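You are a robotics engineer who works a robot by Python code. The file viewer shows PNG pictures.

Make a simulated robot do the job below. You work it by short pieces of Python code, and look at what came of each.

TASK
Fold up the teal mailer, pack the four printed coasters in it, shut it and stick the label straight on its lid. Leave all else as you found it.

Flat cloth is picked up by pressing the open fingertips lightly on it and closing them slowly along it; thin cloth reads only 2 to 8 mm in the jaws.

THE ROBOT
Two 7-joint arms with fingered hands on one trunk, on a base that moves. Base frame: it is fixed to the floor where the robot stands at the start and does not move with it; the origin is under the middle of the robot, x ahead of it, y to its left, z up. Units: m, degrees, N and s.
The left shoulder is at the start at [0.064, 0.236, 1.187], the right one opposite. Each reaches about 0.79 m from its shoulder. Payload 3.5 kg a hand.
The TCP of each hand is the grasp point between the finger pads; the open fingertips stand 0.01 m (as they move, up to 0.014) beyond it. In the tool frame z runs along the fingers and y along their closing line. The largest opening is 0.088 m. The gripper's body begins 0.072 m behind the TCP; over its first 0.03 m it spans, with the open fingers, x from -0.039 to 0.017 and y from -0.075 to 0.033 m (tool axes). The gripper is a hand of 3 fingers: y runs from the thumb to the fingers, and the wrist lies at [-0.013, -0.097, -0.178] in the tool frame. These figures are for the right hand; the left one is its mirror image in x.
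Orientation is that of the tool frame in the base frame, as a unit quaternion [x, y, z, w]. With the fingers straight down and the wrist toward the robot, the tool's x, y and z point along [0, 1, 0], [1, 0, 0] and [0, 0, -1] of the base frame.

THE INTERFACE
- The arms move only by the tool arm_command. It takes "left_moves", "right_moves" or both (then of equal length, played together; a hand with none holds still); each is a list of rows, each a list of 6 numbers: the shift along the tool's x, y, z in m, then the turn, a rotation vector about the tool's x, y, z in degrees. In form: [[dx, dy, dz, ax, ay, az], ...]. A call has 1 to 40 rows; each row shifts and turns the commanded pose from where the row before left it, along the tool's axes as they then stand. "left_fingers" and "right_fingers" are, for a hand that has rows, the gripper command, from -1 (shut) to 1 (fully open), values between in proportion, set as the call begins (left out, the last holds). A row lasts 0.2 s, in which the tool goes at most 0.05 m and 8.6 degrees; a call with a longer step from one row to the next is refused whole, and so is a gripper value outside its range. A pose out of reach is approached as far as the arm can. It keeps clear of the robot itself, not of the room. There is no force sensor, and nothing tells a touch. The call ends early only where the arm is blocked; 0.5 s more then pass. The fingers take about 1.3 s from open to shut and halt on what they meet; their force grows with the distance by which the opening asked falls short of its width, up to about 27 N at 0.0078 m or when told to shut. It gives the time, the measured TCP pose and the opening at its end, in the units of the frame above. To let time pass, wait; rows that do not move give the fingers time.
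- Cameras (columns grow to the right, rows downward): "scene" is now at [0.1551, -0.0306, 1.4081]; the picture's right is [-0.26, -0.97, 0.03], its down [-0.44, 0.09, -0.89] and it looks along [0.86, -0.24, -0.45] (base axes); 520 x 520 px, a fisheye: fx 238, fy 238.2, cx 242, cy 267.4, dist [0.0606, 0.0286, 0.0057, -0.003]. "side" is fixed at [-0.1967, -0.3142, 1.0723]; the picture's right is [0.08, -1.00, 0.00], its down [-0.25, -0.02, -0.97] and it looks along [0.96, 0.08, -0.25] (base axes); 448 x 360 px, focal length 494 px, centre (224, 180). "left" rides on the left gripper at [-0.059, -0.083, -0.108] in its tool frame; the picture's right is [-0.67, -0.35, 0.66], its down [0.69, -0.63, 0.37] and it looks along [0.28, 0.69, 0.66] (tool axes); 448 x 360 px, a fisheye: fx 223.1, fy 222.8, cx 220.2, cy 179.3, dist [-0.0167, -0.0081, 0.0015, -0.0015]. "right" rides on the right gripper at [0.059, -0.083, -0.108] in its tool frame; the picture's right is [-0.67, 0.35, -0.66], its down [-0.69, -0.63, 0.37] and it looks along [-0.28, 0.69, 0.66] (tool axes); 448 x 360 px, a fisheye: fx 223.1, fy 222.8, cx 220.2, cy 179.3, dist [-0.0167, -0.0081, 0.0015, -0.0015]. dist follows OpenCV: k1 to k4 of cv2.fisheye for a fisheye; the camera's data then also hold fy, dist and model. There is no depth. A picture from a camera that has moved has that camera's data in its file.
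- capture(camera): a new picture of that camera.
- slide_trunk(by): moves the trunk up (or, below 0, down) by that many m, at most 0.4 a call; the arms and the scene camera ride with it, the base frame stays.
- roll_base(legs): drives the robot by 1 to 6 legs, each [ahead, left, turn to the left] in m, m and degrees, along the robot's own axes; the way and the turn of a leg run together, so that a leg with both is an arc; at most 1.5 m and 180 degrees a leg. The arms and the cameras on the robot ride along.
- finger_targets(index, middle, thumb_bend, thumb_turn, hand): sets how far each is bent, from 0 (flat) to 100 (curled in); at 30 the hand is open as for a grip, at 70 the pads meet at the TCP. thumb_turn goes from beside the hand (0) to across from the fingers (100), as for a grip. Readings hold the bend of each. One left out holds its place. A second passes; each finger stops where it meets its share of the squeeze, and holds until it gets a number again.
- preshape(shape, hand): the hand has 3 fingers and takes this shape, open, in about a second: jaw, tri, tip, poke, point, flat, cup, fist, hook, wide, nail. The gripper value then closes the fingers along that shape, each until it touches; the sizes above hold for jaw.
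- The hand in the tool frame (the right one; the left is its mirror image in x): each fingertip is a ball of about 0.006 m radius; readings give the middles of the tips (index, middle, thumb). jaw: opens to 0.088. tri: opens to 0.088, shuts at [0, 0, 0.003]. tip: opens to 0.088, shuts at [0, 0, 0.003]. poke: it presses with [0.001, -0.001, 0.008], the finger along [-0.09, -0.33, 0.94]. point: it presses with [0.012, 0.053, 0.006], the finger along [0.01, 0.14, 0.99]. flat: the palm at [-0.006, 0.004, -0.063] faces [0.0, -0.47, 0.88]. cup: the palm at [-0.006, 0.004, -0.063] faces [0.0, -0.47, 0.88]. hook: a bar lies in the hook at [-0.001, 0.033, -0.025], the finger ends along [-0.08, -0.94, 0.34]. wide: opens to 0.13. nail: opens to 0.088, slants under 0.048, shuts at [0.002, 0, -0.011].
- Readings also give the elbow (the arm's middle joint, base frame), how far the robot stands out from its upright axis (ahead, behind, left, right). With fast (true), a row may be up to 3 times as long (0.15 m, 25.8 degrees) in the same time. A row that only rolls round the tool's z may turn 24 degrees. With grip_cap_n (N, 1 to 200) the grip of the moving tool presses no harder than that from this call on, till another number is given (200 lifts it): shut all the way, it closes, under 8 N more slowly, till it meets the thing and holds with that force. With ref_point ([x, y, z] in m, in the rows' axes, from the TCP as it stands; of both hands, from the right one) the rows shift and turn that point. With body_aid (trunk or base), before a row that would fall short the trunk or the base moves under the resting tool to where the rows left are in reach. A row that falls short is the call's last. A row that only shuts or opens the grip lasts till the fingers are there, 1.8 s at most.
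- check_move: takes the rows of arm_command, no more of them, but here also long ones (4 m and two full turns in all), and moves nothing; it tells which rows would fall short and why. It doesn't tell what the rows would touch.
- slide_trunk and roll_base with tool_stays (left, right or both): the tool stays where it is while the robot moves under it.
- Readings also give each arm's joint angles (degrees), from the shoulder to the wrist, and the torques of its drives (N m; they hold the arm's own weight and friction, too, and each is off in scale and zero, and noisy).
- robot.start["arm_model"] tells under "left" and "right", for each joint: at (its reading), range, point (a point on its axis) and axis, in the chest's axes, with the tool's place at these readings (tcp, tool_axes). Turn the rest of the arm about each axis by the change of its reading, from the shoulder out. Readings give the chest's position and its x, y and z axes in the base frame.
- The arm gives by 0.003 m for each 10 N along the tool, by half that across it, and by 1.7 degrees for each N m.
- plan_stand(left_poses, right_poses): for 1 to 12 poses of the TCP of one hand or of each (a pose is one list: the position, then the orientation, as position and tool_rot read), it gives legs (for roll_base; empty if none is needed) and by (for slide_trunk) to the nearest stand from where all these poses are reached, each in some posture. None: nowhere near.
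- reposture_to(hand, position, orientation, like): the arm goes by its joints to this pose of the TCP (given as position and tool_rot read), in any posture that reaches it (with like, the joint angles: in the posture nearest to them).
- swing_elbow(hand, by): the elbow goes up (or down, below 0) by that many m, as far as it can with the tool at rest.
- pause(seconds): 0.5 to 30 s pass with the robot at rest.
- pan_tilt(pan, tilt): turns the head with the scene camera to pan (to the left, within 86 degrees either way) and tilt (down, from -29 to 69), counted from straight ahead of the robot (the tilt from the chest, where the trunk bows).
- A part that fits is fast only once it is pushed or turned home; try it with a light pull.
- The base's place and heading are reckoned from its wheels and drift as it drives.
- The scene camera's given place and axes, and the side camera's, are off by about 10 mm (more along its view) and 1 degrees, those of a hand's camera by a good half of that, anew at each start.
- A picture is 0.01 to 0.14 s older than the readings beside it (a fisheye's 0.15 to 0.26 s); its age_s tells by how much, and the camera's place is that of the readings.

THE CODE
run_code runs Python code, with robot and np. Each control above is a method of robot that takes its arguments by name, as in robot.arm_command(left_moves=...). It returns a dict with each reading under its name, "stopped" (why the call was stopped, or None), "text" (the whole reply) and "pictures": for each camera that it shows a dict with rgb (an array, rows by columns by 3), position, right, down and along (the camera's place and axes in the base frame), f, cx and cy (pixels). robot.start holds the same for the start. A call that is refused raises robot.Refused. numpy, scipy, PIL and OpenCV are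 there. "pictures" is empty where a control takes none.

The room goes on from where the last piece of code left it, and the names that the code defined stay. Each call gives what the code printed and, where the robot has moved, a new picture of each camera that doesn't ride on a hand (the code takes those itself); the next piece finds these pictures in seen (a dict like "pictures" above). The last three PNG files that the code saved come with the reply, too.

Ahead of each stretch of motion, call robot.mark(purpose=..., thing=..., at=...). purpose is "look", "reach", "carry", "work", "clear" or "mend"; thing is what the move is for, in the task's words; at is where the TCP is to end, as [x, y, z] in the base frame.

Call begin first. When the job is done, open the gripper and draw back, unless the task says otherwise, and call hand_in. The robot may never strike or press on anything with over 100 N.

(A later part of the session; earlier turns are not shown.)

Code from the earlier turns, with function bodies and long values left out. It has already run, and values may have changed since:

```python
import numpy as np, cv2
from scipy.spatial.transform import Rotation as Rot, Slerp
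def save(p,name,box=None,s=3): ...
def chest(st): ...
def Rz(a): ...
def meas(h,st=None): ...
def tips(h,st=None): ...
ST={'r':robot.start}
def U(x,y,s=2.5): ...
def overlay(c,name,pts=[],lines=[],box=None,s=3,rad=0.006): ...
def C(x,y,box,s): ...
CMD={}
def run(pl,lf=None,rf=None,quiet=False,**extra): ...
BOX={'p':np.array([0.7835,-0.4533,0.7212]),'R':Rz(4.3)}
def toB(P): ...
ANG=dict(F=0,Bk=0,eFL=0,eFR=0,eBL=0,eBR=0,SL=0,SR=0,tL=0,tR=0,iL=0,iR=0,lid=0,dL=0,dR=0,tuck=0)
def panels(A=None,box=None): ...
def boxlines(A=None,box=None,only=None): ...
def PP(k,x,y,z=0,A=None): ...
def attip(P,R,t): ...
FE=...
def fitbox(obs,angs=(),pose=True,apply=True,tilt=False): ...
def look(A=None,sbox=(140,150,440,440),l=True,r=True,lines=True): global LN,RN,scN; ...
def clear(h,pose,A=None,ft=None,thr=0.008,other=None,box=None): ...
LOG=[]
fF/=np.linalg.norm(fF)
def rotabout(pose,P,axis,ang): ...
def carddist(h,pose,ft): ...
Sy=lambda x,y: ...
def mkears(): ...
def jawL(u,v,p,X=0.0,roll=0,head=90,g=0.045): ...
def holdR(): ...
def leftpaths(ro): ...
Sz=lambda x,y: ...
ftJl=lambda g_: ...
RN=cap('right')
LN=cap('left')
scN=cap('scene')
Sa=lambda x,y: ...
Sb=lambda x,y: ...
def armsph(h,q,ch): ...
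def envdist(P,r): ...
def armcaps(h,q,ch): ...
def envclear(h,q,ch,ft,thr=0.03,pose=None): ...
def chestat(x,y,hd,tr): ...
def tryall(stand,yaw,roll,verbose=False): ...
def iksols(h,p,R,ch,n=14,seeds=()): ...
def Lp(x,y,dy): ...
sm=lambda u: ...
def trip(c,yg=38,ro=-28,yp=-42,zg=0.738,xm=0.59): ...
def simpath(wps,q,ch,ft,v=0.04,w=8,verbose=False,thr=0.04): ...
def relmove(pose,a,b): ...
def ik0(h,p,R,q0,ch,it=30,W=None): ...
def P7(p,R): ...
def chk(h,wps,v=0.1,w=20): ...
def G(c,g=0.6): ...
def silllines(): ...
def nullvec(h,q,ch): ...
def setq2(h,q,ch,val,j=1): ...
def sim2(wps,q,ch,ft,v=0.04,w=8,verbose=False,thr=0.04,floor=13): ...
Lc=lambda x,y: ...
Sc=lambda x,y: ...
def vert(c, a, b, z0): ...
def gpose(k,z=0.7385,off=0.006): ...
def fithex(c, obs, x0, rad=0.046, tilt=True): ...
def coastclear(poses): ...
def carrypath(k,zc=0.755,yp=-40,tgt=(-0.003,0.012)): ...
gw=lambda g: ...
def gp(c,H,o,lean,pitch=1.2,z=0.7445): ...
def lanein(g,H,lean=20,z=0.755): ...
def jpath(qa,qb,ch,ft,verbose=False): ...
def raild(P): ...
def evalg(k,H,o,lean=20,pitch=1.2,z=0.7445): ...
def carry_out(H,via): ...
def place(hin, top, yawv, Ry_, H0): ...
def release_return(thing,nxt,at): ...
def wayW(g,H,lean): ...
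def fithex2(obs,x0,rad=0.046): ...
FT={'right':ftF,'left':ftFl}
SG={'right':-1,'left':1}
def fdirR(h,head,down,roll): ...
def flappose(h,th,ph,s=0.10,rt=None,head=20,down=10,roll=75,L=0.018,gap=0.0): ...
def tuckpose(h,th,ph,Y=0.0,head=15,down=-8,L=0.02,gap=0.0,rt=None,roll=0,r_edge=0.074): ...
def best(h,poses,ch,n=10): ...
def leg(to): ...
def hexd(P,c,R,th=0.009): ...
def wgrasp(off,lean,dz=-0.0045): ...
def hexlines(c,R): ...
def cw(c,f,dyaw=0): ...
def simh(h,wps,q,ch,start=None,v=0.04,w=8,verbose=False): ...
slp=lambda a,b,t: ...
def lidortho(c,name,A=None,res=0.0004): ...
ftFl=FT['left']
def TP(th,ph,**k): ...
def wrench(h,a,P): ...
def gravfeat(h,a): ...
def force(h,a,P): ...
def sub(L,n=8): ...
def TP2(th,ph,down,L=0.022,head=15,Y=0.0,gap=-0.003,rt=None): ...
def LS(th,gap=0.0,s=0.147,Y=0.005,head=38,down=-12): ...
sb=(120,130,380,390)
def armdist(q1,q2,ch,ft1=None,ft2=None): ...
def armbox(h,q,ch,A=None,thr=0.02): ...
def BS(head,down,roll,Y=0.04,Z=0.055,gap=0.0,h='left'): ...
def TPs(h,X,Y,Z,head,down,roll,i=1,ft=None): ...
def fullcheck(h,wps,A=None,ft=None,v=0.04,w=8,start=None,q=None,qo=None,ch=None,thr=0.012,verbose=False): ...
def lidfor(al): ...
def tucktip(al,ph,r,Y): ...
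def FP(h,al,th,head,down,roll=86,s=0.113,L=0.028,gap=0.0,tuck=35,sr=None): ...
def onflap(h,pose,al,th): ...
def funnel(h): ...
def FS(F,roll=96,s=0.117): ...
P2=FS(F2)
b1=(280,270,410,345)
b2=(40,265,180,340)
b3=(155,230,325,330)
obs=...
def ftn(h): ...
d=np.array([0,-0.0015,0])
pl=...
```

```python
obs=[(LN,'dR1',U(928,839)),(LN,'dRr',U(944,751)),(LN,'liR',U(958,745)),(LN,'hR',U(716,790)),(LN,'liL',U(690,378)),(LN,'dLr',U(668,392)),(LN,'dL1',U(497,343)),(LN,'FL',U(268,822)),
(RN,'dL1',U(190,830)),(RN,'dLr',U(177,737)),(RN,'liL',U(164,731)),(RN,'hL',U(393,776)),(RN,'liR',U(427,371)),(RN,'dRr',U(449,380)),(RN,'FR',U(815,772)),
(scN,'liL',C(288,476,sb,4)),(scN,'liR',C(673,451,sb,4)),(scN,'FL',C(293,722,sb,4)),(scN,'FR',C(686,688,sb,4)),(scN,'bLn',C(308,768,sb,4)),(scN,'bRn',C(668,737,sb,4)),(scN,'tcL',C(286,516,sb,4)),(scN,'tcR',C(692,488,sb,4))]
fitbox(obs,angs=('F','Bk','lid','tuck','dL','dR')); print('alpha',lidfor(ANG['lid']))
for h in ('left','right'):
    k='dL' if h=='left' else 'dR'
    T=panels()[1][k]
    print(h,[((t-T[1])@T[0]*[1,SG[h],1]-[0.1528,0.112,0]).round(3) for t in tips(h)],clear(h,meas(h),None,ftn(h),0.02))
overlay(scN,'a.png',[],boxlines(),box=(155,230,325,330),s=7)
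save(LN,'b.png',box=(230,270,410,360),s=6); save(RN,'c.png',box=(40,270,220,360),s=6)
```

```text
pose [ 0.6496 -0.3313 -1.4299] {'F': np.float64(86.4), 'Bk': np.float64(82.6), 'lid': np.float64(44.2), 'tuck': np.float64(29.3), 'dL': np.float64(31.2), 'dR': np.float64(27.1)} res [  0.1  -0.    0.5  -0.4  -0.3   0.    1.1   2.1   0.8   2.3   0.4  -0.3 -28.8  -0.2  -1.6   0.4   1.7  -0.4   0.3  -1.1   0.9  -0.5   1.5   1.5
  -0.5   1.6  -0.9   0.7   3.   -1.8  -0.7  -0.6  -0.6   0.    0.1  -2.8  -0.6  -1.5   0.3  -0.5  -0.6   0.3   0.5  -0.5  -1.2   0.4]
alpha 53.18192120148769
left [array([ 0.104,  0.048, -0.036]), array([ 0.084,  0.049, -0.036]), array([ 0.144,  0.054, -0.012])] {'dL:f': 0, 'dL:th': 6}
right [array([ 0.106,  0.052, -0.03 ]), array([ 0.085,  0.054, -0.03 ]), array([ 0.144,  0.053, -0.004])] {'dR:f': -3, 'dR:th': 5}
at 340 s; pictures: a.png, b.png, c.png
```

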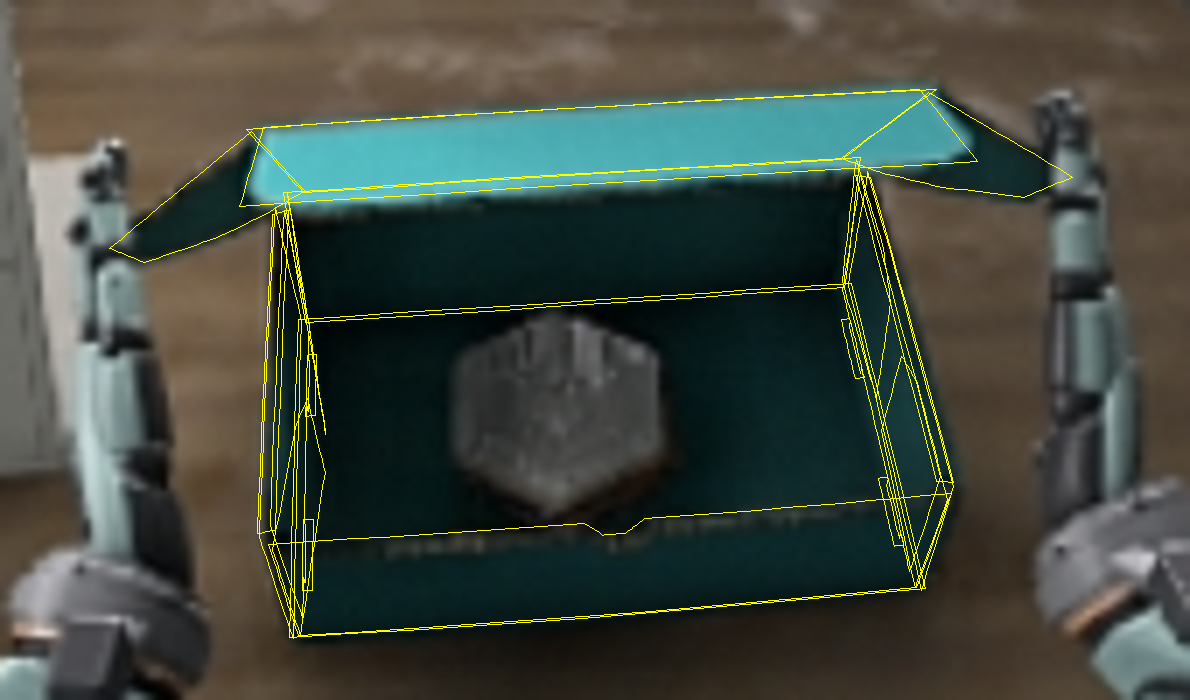

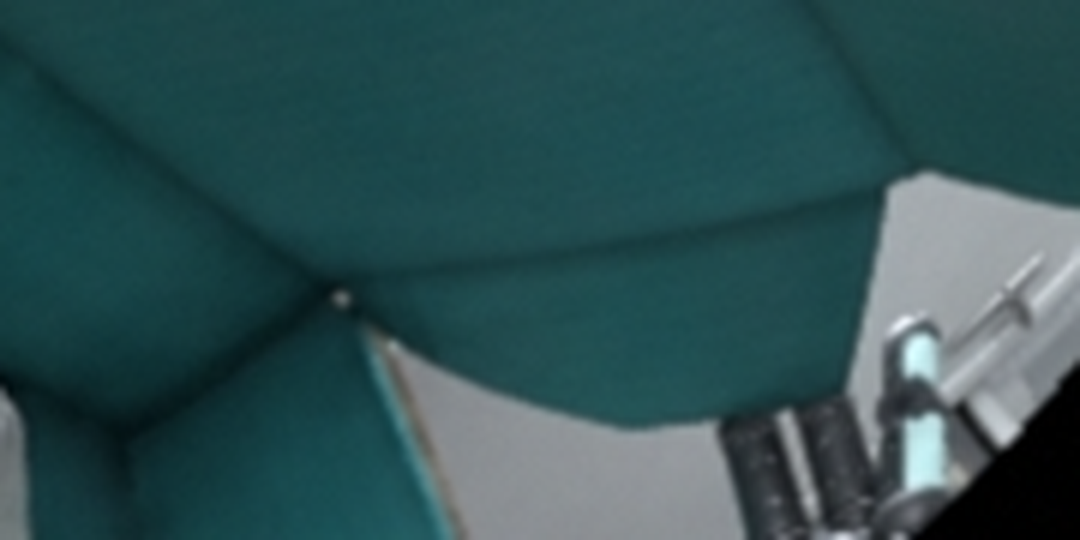

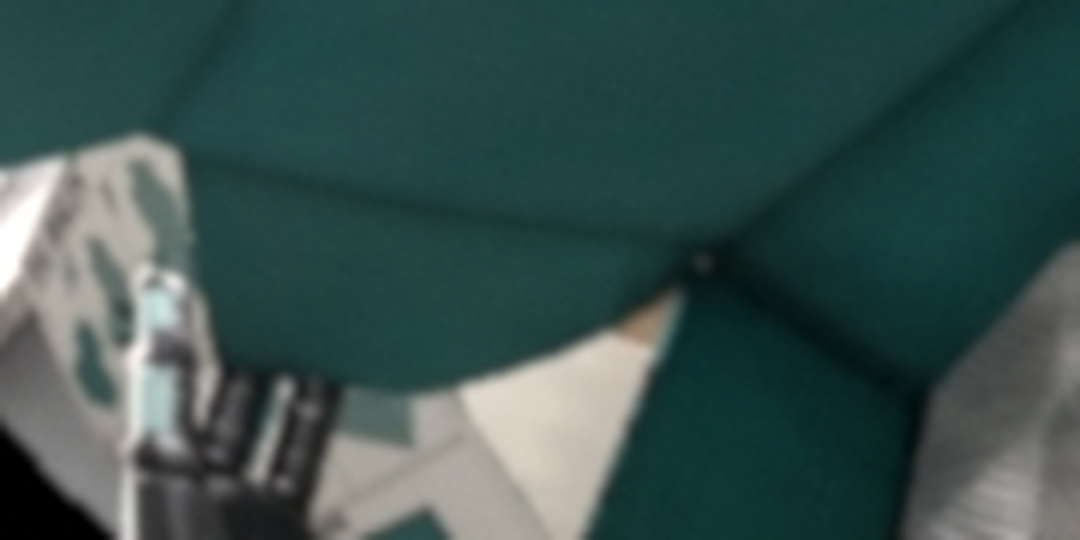

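```python
ey=BOX['R'][:,1]; H=PP('Bk',0.1528,0,0)
pl={'left':[],'right':[]}
for h in pl:
    c=CMD[h][0]+CMD[h][1]@np.array([0,0.060,-0.040])
    for ang,out in ((1,0.006),(4,0.010),(9,0.011),(14,0.011),(17,0.010)):
        c2=rotabout((c,np.eye(3)),H,ey,ang)[0]+SG[h]*ey*out
        R=Rot.from_rotvec(ey*np.radians(ang*0.4)).as_matrix()@CMD[h][1]
        pl[h].append(attip(c2,R,[0,0.060,-0.040]))
    print(h,[toB(p[0]+p[1]@FT[h][0]).round(3) for p in pl[h]],[carddist(h,p,FT[h]) for p in pl[h]])
run(pl)
ANG.update(lid=lidfor(74),dL=42,dR=42)
print(ST['r']['left_fingertips'],ST['r']['right_fingertips'],ST['r']['left_joint torques'],ST['r']['right_joint torques'])
look(sbox=sb)
```

```text
left [array([0.03 , 0.155, 0.158]), array([0.034, 0.159, 0.162]), array([0.041, 0.16 , 0.168]), array([0.049, 0.16 , 0.173]), array([0.054, 0.159, 0.175])] [66, 62, 59, 57, 56]
right [array([ 0.03 , -0.151,  0.158]), array([ 0.034, -0.155,  0.162]), array([ 0.041, -0.156,  0.168]), array([ 0.049, -0.156,  0.173]), array([ 0.054, -0.155,  0.175])] [361, 364, 364, 363, 362]
left t=341.7 p [ 0.6533 -0.2329  0.8891] err mm [ 1.3  0.1 -0.5] rot [0.  0.1 0.1] gap 0.0806 bend [1.0, 7.0, 33.0, 4.0] q [41, 42, -52, 109, 115, 56, -7]
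right t=341.7 p [ 0.6439 -0.427   0.8905] err mm [-3.2 -1.4  0.8] rot [ 0.1 -0.1 -0.3] gap 0.0807 bend [11.0, 1.0, 34.0, 5.0] q [23, 19, -14, 104, 18, -14, 104]
[[-0.0099, 0.0804, -0.0199], [0.0101, 0.0822, -0.0108], [-0.0346, 0.0487, -0.0402]] [[0.0071, 0.0719, -0.0113], [-0.0088, 0.0865, -0.0125], [0.0331, 0.0483, -0.0392]] [10.26, 3.81, 3.21, 4.03, -0.36, -0.27, -0.01] [8.52, 2.19, 1.23, 3.78, 0.05, 0.41, -0.13]
at 342 s; pictures: scene, side, a.png, b.png, c.png
```

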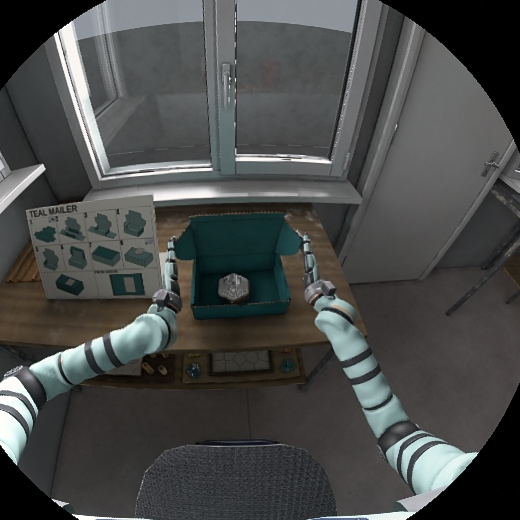

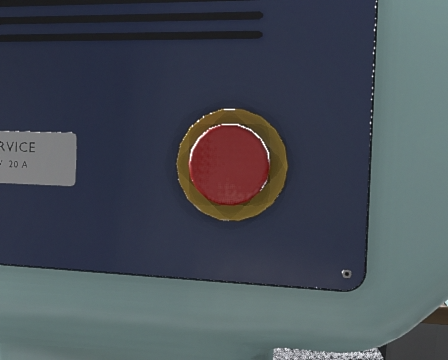

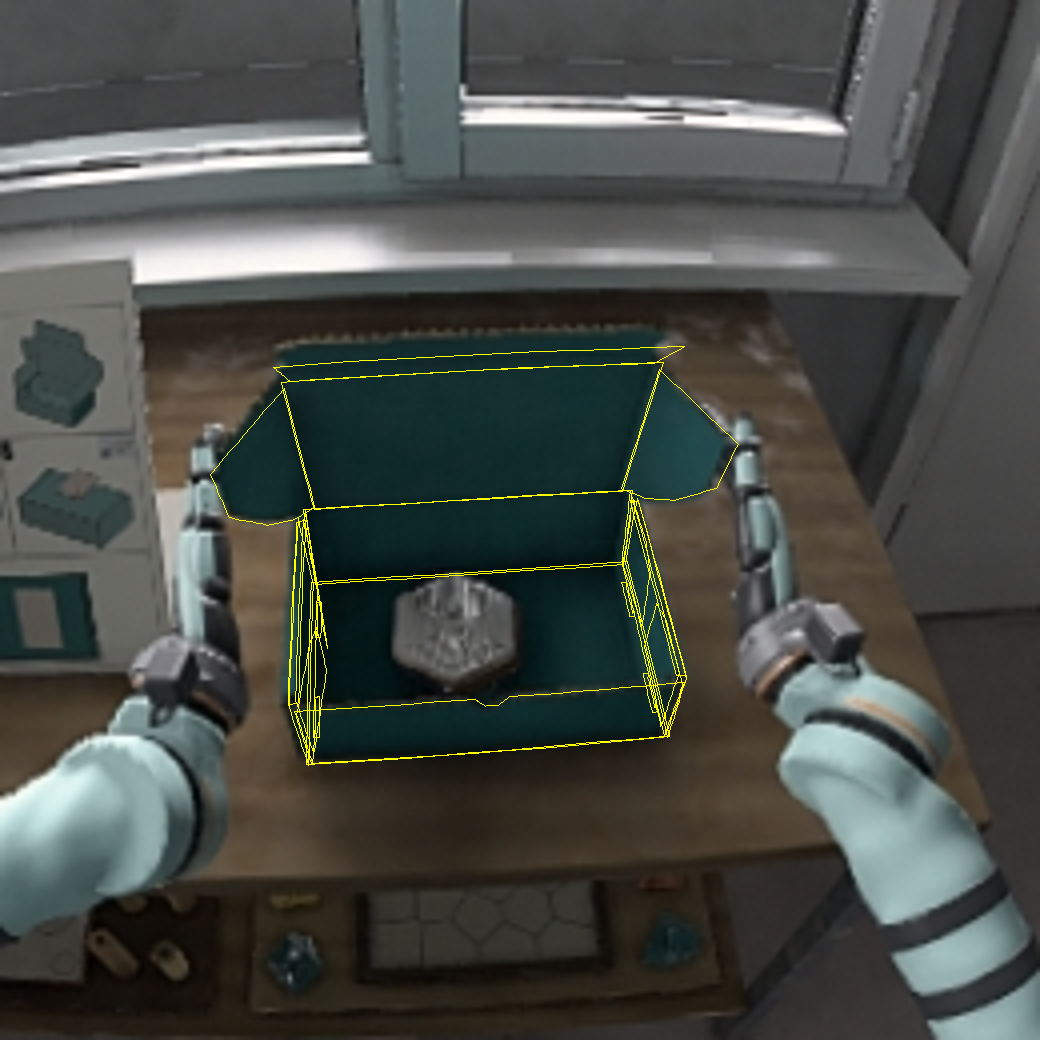

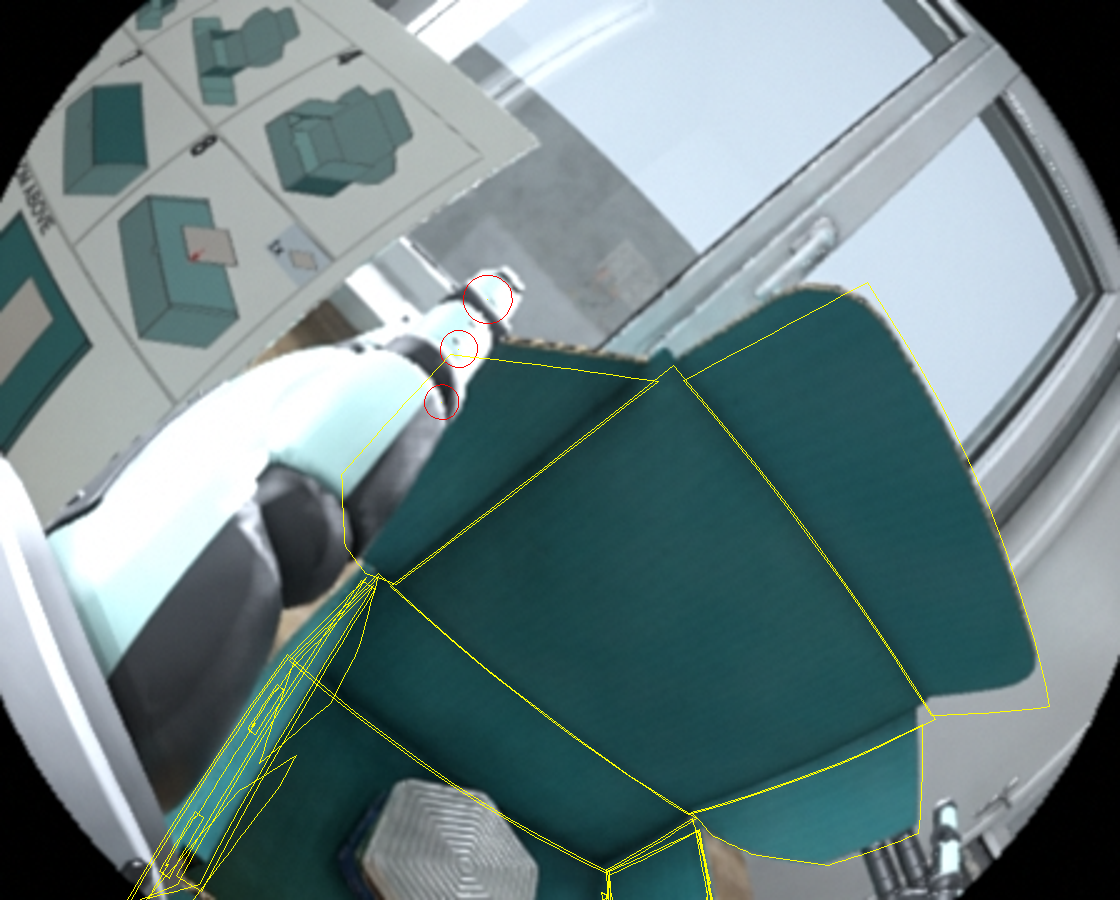

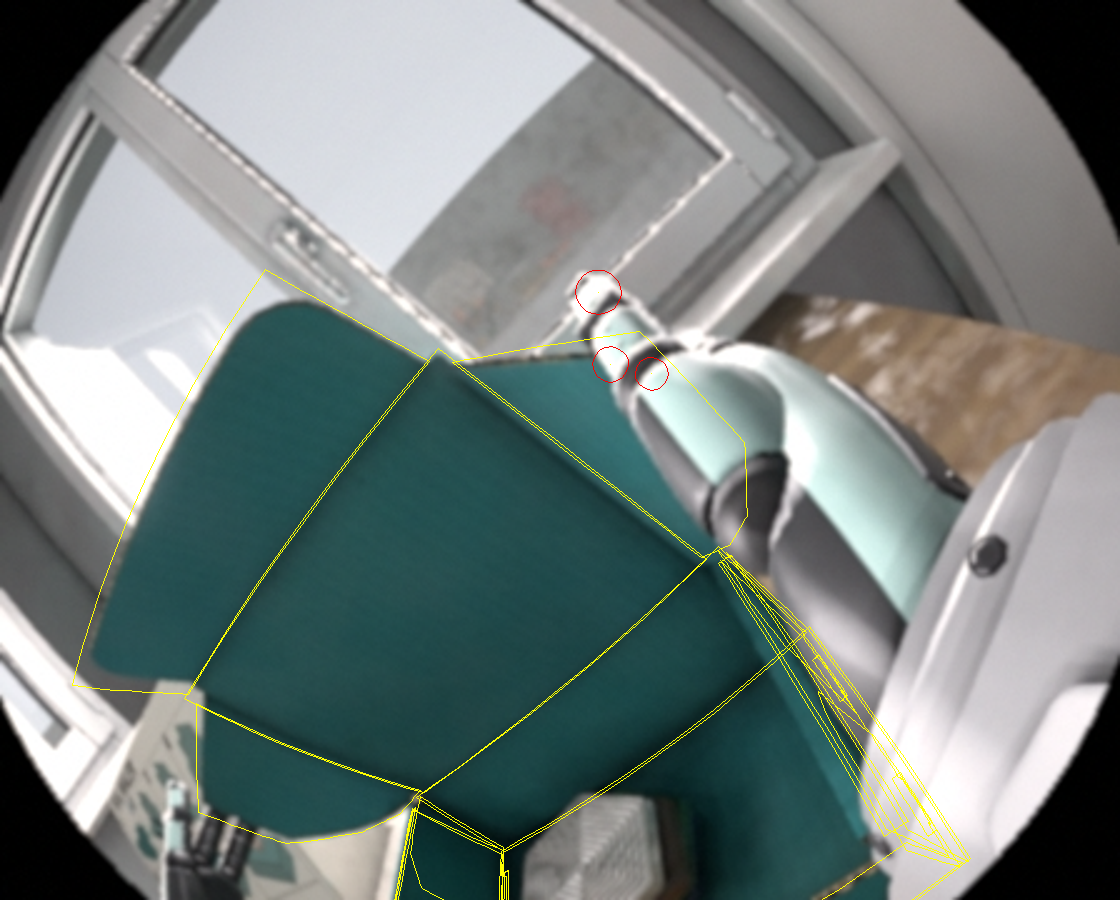

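```python
obs=[(LN,'dR1',U(915,832)),(LN,'dRr',U(917,709)),(LN,'liR',U(926,698)),(LN,'hR',U(698,818)),(LN,'liL',U(664,348)),(LN,'dLr',U(648,358)),(LN,'tcR',U(1033,672)),(LN,'hL',U(375,570)),
(RN,'dL1',U(207,806)),(RN,'dLr',U(203,690)),(RN,'liL',U(193,682)),(RN,'hL',U(418,795)),(RN,'liR',U(444,351)),(RN,'dRr',U(470,364)),(RN,'tcL',U(95,660)),
(scN,'liL',C(282,370,sb,4)),(scN,'liR',C(660,350,sb,4)),(scN,'FL',C(286,712,sb,4)),(scN,'FR',C(679,682,sb,4)),(scN,'bLn',C(302,762,sb,4)),(scN,'bRn',C(662,735,sb,4)),(scN,'tcL',C(281,347,sb,4)),(scN,'tcR',C(662,328,sb,4))]
fitbox(obs,angs=('F','Bk','lid','tuck','dL','dR')); print('alpha',lidfor(ANG['lid']))
def tipsflap():
  for h in ('left','right'):
    k='dL' if h=='left' else 'dR'
    T=panels()[1][k]
    print(h,[((t-T[1])@T[0]*[1,SG[h],1]-[0.1528,0.112,0]).round(3) for t in tips(h)],clear(h,meas(h),None,ftn(h),0.02))
tipsflap(); print(ST['r']['left_shape'],ST['r']['right_shape'])
overlay(scN,'a.png',tips('left')+tips('right'),boxlines(),box=(155,200,325,330),s=7)
save(LN,'b.png',box=(260,250,410,360),s=7); save(RN,'c.png',box=(30,250,180,360),s=7)
```

```text
pose [ 0.6483 -0.3275 -2.1815] {'F': np.float64(87.4), 'Bk': np.float64(79.5), 'lid': np.float64(23.0), 'tuck': np.float64(28.8), 'dL': np.float64(73.5), 'dR': np.float64(63.1)} res [-0.4 -1.1 -0.7 -0.6  0.1  1.  -2.  -0.6  2.2  3.1  1.1  3.  -0.4  1.6  0.5 -1.4 -0.1  0.   0.  -0.6 -0.3  0.1 -0.9 -0.3 -5.9  1.1 -9.2 -0.6 -1.4
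 -0.1 -0.2 -1.  -2.3  0.   0.1 -0.6 -0.2  0.8  0.3  1.1 -0.3  2.  -0.6 -1.3  0.1 -0.4]
alpha 77.55014328057445
left [array([ 0.11 ,  0.027, -0.041]), array([ 0.09 ,  0.021, -0.034]), array([ 0.14 ,  0.059, -0.032])] {'dL:f': 19, 'dL:th': 11}
right [array([ 0.11 ,  0.032, -0.026]), array([ 0.092,  0.028, -0.037]), array([ 0.14 ,  0.065, -0.023])] {'dR:f': 14, 'dR:th': 8}
flat flat
at 342 s; pictures: a.png, b.png, c.png
```

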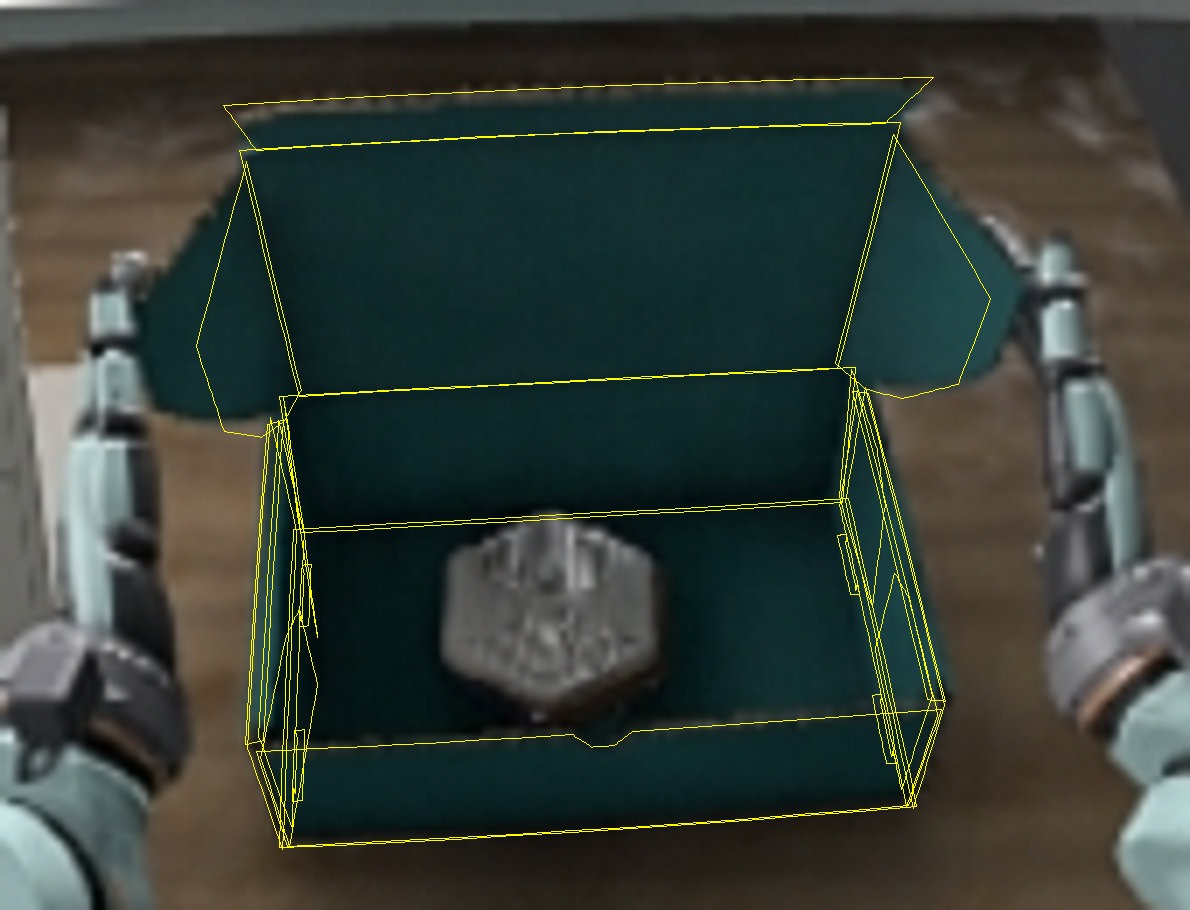

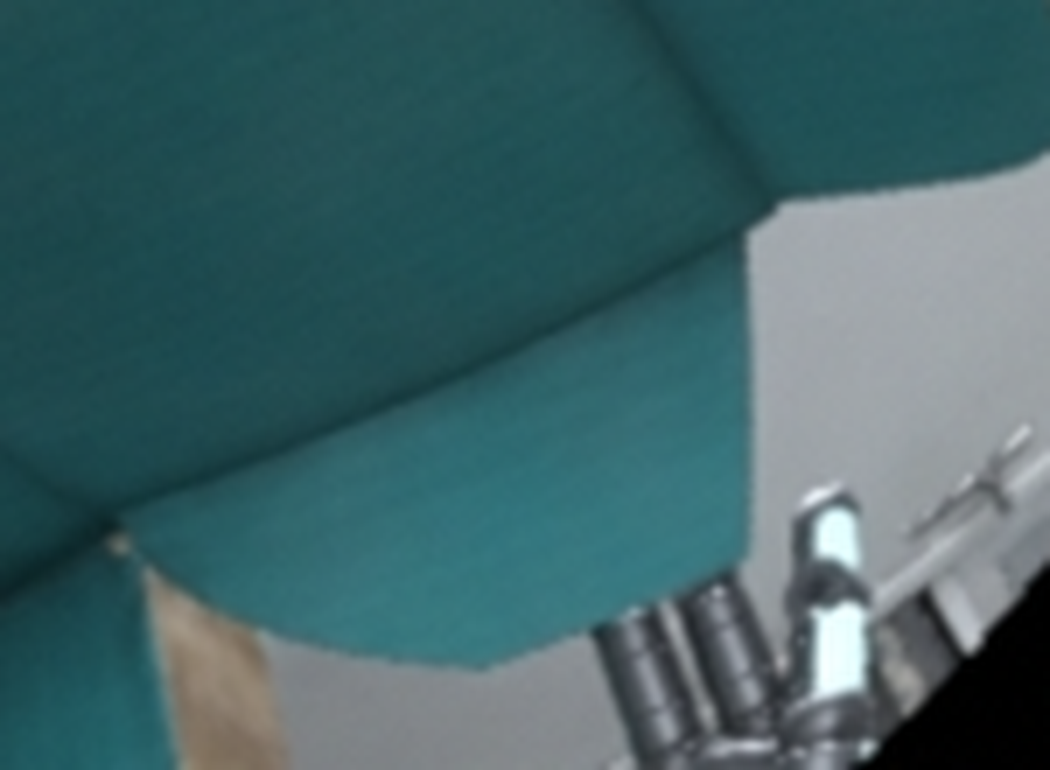

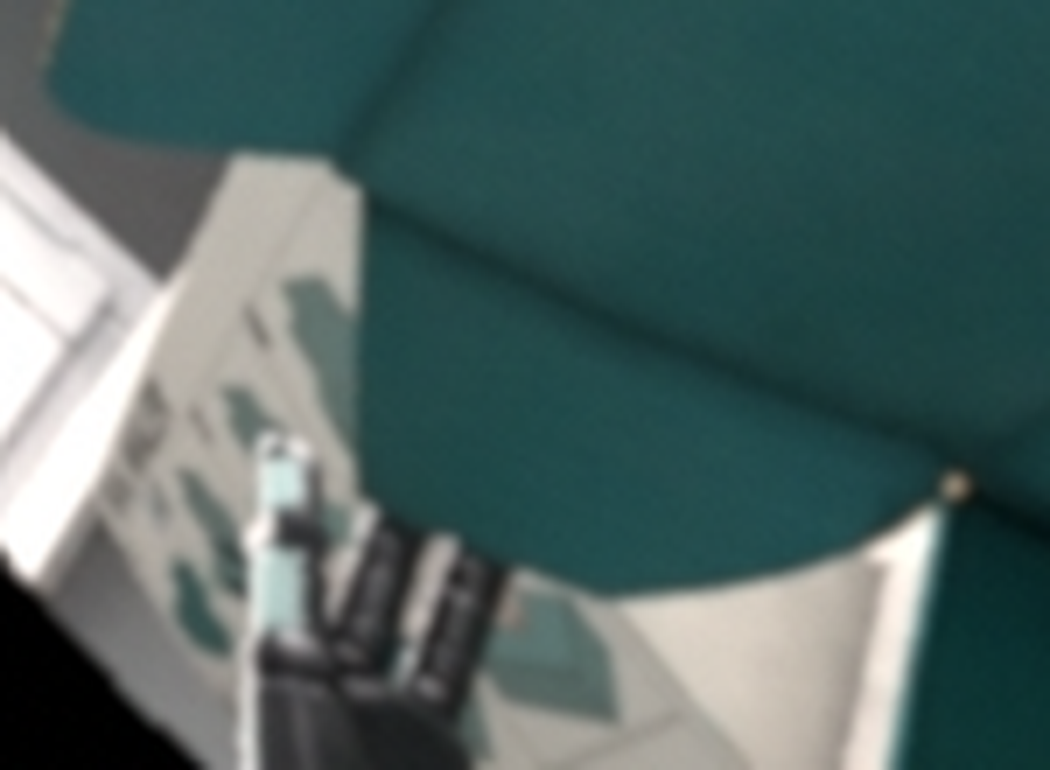

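```python
b3=(155,200,325,330)
obs2=[o for o in obs if not (o[0] is scN and o[1] in('tcL','tcR'))]+[(scN,'dL1',C(135,312,b3,7)),(scN,'dR1',C(1028,282,b3,7)),(scN,'dL1',C(135,312,b3,7)),(scN,'dR1',C(1028,282,b3,7))]
ANG.update(dL=45,dR=45)
fitbox(obs2,angs=('F','Bk','lid','tuck','dL','dR')); al0=lidfor(ANG['lid']); print('alpha',al0); tipsflap()
for h in ('left','right'):
    R=BOX['R'].T@CMD[h][1]; d=R@fF; print(h,'head',np.degrees(np.arctan2(-SG[h]*d[1],d[0])),'down',-np.degrees(np.arcsin(d[2])))
    for L in (0.03,0.036,0.042):
        p=FP(h,al0,ANG['dL' if h=='left' else 'dR'],-6,-3,roll=96,s=0.115,L=L,tuck=29); print(L,(BOX['R'].T@(p[0]-CMD[h][0])*1e3).round(1))
```

```text
pose [ 0.648  -0.3277 -2.2587] {'F': np.float64(87.7), 'Bk': np.float64(78.5), 'lid': np.float64(24.4), 'tuck': np.float64(27.1), 'dL': np.float64(50.0), 'dR': np.float64(49.3)} res [ 0.5 -3.1 -0.8 -0.  -0.   1.4 -2.1 -0.9  2.   3.7  0.7  3.5 -0.5  1.   0.9 -1.6 -2.3 -1.9  0.3 -0.2  0.1  0.2 -0.6 -0.8 -5.3  1.3 -8.5 -0.5 -1.1
 -1.  -0.1 -0.9 -2.2  0.2  0.2 -0.7 -0.2  0.8  0.3  1.1 -0.2  2.2 -0.2  1.6 -1.  -0.3 -0.2  1.6 -1.  -0.3]
alpha 77.17696528945865
left [array([ 0.11 ,  0.041, -0.027]), array([ 0.09 ,  0.033, -0.023]), array([ 0.141,  0.066, -0.006])] {'dL:f': 0, 'dL:th': 7}
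right [array([ 0.111,  0.037, -0.018]), array([ 0.092,  0.035, -0.03 ]), array([ 0.141,  0.068, -0.007])] {'dR:f': 0, 'dR:th': 7}
left head -6.707603521022559 down -3.2361734599278495
0.03 [-1.9 -2.6  0.6]
0.036 [ 4.  -3.5  1.1]
0.042 [10.9 -0.6  1.9]
right head -5.128382911709247 down -3.2371436135974294
0.03 [-4.1  5.1  0.6]
0.036 [1.8 6.1 1.2]
0.042 [8.7 3.1 1.9]
at 342 s; pictures: none, as the robot has not moved
```

```python
def FS(F,roll=96,s=0.114,L=0.033): return {h:[FP(h,al,th,hd,dn,roll=roll,gap=g,sr=x,s=s,L=L,tuck=28) for al,th,hd,dn,g,x in F] for h in ('left','right')}
F2=[(77,58,-7,-4,-0.003,None),(77,68,-7,-5,-0.003,None),(76,78,-4,-6,-0.003,None),(76,88,2,-6,-0.003,None),(75,97,8,-6,-0.003,(0.109,0.034)),(74,105,14,-5,-0.003,(0.109,0.034))]
P2=FS(F2)
for i,(al,th,hd,dn,g,x) in enumerate(F2):
    A={'lid':lidfor(al),'dL':th,'dR':th,'tuck':28}; p=P2['left'][i]
    print(al,th,toB(p[0]+p[1]@ftFl[0]).round(3),onflap('left',p,al,th),clear('left',p,A,ftFl,0.010))
run(P2)
ANG.update(lid=lidfor(74),dL=103,dR=103)
print(ST['r']['left_fingertips'],ST['r']['right_fingertips'],ST['r']['left_joint torques'],ST['r']['right_joint torques'])
look(sbox=(155,200,325,330))
```

```text
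77 58 [0.05  0.143 0.173] [array([ 0.11 ,  0.034, -0.017]), array([ 0.09 ,  0.029, -0.022])] {'dL:f': -3, 'dL:th': 4}
77 68 [0.045 0.134 0.173] [array([ 0.111,  0.031, -0.012]), array([ 0.091,  0.025, -0.016])] {'dL:f': -3, 'dL:th': 4}
76 78 [0.04  0.123 0.171] [array([ 0.111,  0.03 , -0.006]), array([ 0.091,  0.023, -0.008])] {'dL:f': -3, 'dL:th': 4}
76 88 [0.037 0.118 0.171] [array([ 0.111,  0.032, -0.006]), array([ 0.091,  0.025, -0.006])] {'dL:f': -3, 'dL:th': 8}
75 97 [0.033 0.115 0.167] [array([ 0.109,  0.034, -0.008]), array([ 0.089,  0.027, -0.005])] {'dL:f': -3}
74 105 [0.031 0.112 0.166] [array([ 0.109,  0.034, -0.01 ]), array([ 0.089,  0.029, -0.006])] {'dL:f': -3}
left t=343.7 p [ 0.6126 -0.2507  0.8782] err mm [ 2.4  1.8 -0.7] rot [-0.2  0.2  0.7] gap 0.0806 bend [0.0, 0.0, 32.0, 0.0] q [40, 48, -54, 107, 101, 33, 25]
right t=343.7 p [ 0.6037 -0.4032  0.8795] err mm [-0.7 -3.5  0.6] rot [-0.4 -0.3 -0.8] gap 0.0807 bend [0.0, 0.0, 70.0, 0.0] q [28, 41, -32, 102, 25, 7, 107]
[[-0.01, 0.0812, -0.0201], [0.008, 0.0904, -0.0166], [-0.0346, 0.0487, -0.0402]] [[0.0106, 0.0825, -0.0256], [-0.0077, 0.0924, -0.0195], [0.0331, 0.0483, -0.0392]] [10.13, 3.52, 2.7, 4.49, -0.31, -0.51, -0.06] [8.64, 3.94, 2.01, 3.57, -0.06, 0.28, -0.01]
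at 344 s; pictures: scene, side, a.png, b.png, c.png
```

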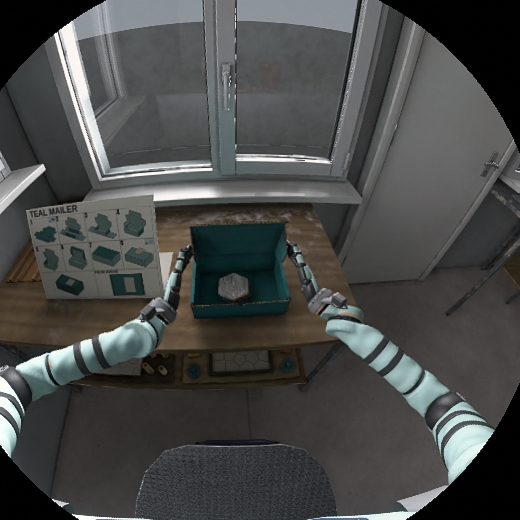

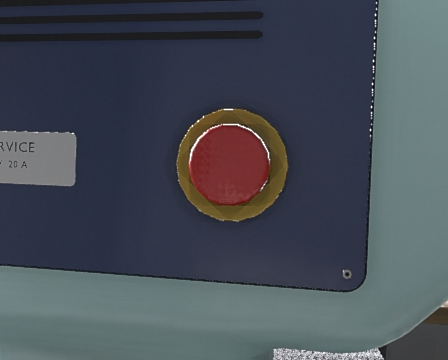

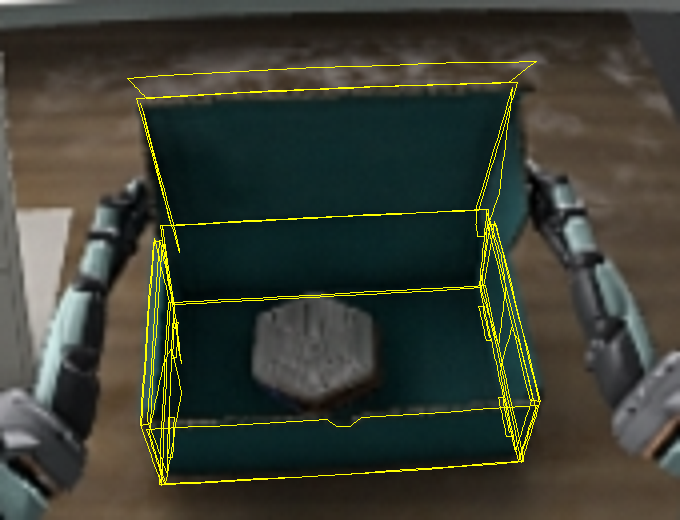

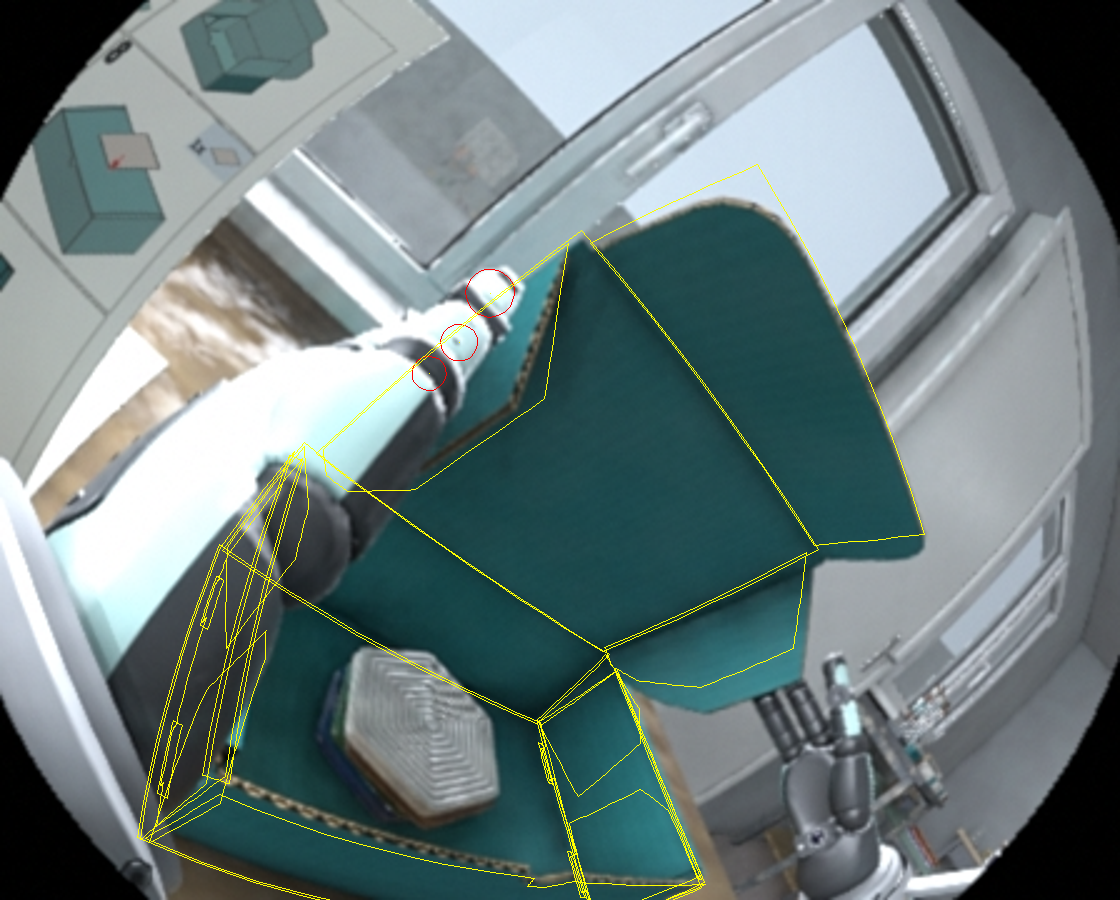

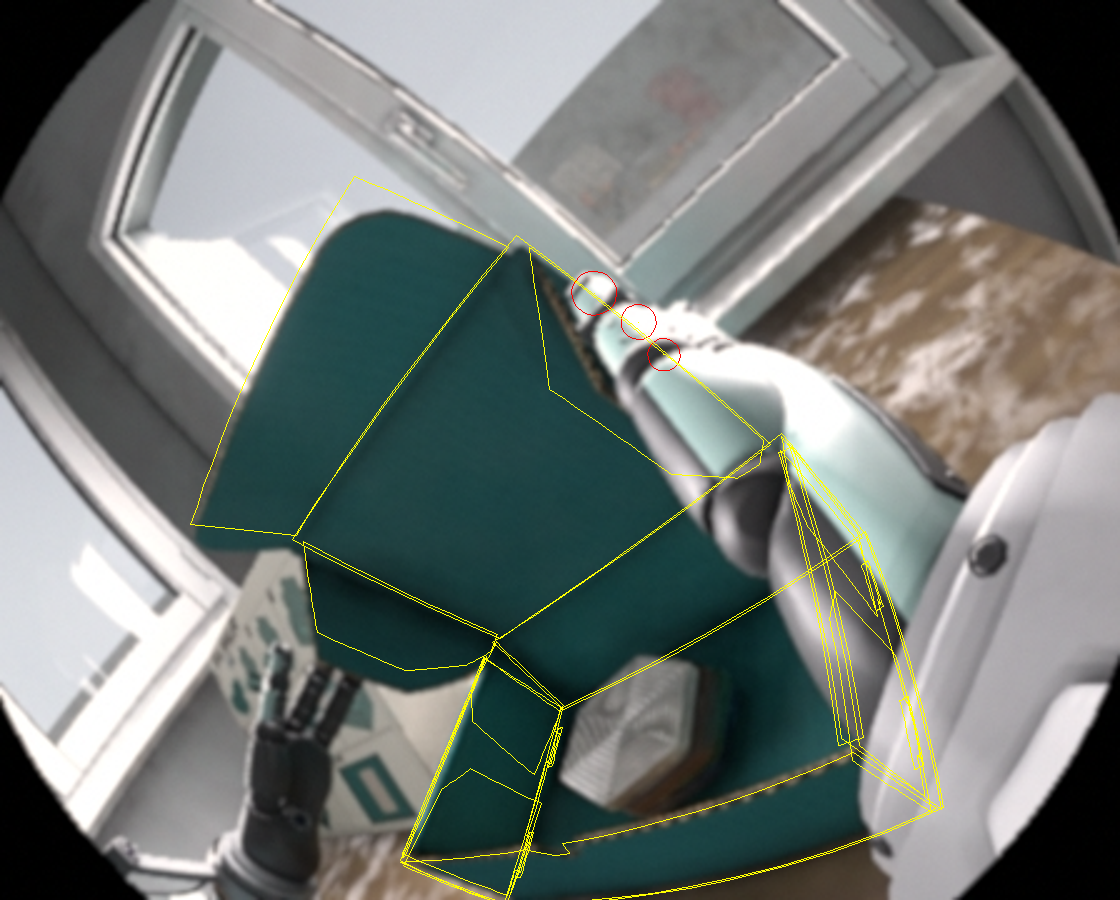

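```python
b3=(155,200,325,330)
obs=[(LN,'dR1',U(806,678)),(LN,'dRr',U(813,566)),(LN,'liR',U(822,560)),(LN,'hR',U(610,655)),(LN,'liL',U(580,238)),(LN,'dLr',U(566,250)),(LN,'dL1',U(514,405)),(LN,'FL',U(224,783)),
(RN,'dL1',U(318,660)),(RN,'dLr',U(301,557)),(RN,'liL',U(291,550)),(RN,'hL',U(492,645)),(RN,'liR',U(521,243)),(RN,'dRr',U(534,256)),(RN,'dR1',U(606,393)),(RN,'FL',U(405,858)),
(scN,'FL',C(146,432,b3,4)),(scN,'FR',C(541,404,b3,4)),(scN,'bLn',C(161,486,b3,4)),(scN,'bRn',C(523,461,b3,4))]
fitbox(obs,angs=('F','Bk','lid','dL','dR')); al0=lidfor(ANG['lid']); print('alpha',al0); tipsflap()
overlay(scN,'a.png',tips('left')+tips('right'),boxlines(),box=b3,s=7)
```

```text
pose [ 0.6475 -0.328  -2.2503] {'F': np.float64(90.6), 'Bk': np.float64(77.6), 'lid': np.float64(32.1), 'dL': np.float64(95.1), 'dR': np.float64(86.7)} res [-2.5 -0.2 -1.  -0.3 -0.3  0.4 -0.2 -0.1  2.7  3.5  0.8  1.8 -1.1  1.2 -0.8  0.3 -0.7 -2.  -0.2 -1.4 -0.3 -0.1  0.7 -1.4 -3.2  2.5 -1.4  0.1 -1.1
 -7.1 -0.9 -0.3  0.4 -1.8 -0.9 -0.8  0.7  0.3 -0.4  0.8]
alpha 70.30919715714333
left [array([ 0.11 ,  0.025, -0.008]), array([ 0.09 ,  0.021, -0.004]), array([ 0.142,  0.052, -0.025])] {'lid:f': 13, 'dL:f': -4, 'dL:th': 17}
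right [array([ 0.113,  0.028, -0.011]), array([ 0.093,  0.022, -0.006]), array([ 0.144,  0.058, -0.016])] {'lid:f': 15, 'dR:f': -3, 'dR:th': 13}
at 344 s; pictures: a.png
```

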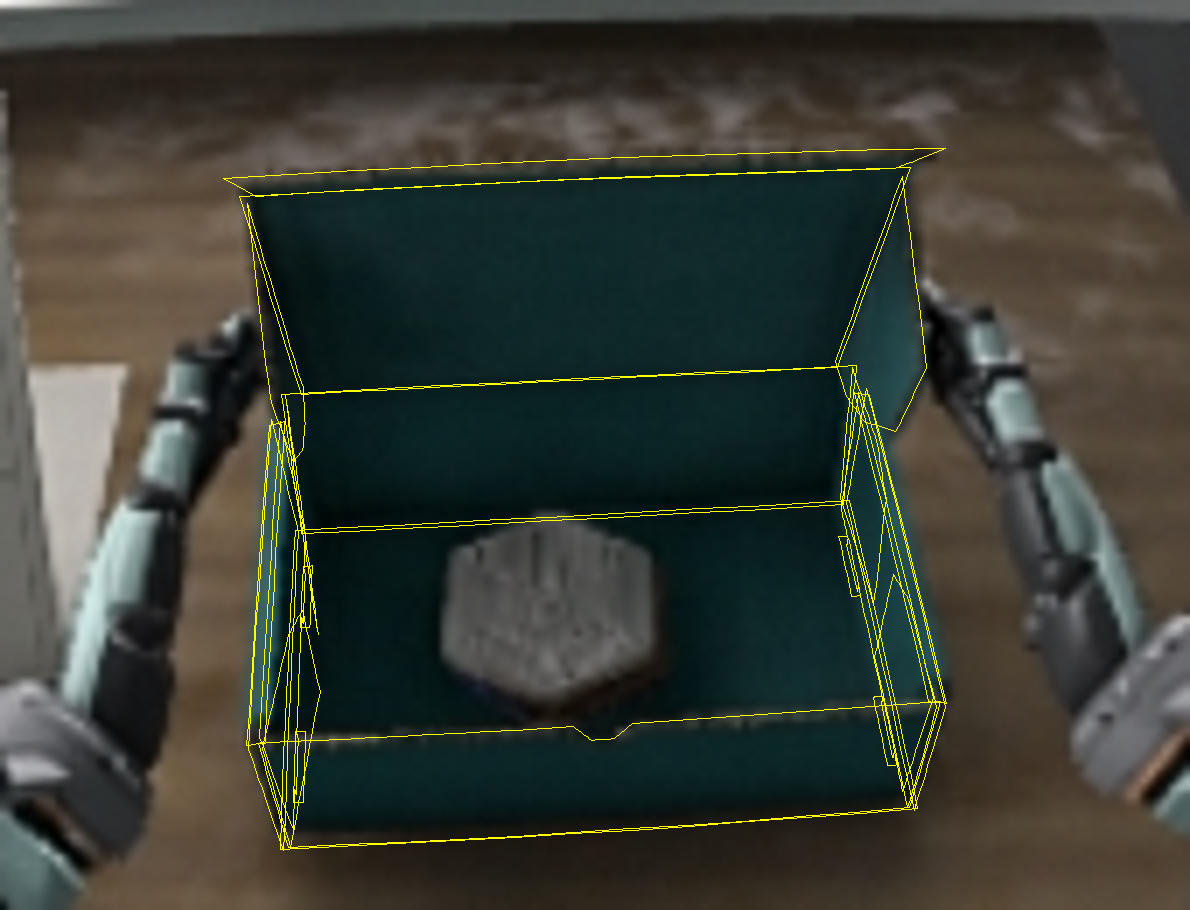

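```python
ey=BOX['R'][:,1]; H=PP('Bk',0.1528,0,0); inn={'left':0.003,'right':0.0055}
pl={'left':[],'right':[]}; seq=((0,0.6),(-1,1),(-6,1),(-12,1),(-19,1),(-26,0.9),(-32,0.8))
for h in pl:
    t=ftn(h)[1]; c=CMD[h][0]+CMD[h][1]@t
    for ang,f in seq:
        c2=rotabout((c,np.eye(3)),H,ey,ang)[0]-SG[h]*ey*inn[h]*f
        R=Rz(-SG[h]*6*(-ang/32))@CMD[h][1]
        pl[h].append(attip(c2,R,t))
    A={'lid':lidfor(38),'dL':98,'dR':98}
    print(h,toB(pl[h][-1][0]+pl[h][-1][1]@t).round(3),clear(h,pl[h][-1],A,ftn(h),0.015),simh(h,pl[h],ST['r'][h+'_joint angles'],chest(ST['r']),CMD[h])[:2])
robot.mark(purpose='work',thing='teal mailer (lower the lid, dust flaps inside)',at=pl['right'][-1][0].round(3).tolist())
run(pl)
ANG.update(lid=lidfor(38),dL=98,dR=98)
print(ST['r']['left_fingertips'],ST['r']['right_fingertips'],ST['r']['left_joint torques'],ST['r']['right_joint torques'])
look(sbox=(155,200,325,330),lines=False); save(scN,'a.png',box=(155,220,325,330),s=7)
```

```text
left [0.01  0.108 0.111] {'lid:f': 6, 'dL:f': -6} (37, 13)
right [ 0.011 -0.109  0.111] {'lid:f': 6, 'dR:f': -7, 'dR:th': 12} (43, 8)
left t=345.6 p [ 0.5748 -0.2426  0.8412] err mm [1.7 1.8 0.7] rot [ 0.1 -0.1  0.5] gap 0.0 bend [0.0, 0.0, 32.0, 0.0] q [36, 50, -57, 106, 79, 32, 45]
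right t=345.6 p [ 0.5658 -0.4039  0.8409] err mm [-0.5 -1.  -0.2] rot [-0.1  0.1 -0.7] gap 0.0807 bend [0.0, 3.0, 70.0, 0.0] q [27, 46, -39, 100, 17, 19, 110]
[[-0.0098, 0.0809, -0.0217], [0.0106, 0.0887, -0.0168], [-0.0346, 0.0487, -0.0402]] [[0.0094, 0.0805, -0.0207], [-0.0096, 0.0862, -0.0139], [0.0331, 0.0483, -0.0392]] [8.8, 4.25, 2.22, 4.27, -0.38, -0.22, 0.01] [8.03, 5.1, 3.01, 3.14, -0.24, 0.4, -0.09]
at 346 s; pictures: scene, side, b.png, c.png, a.png
```

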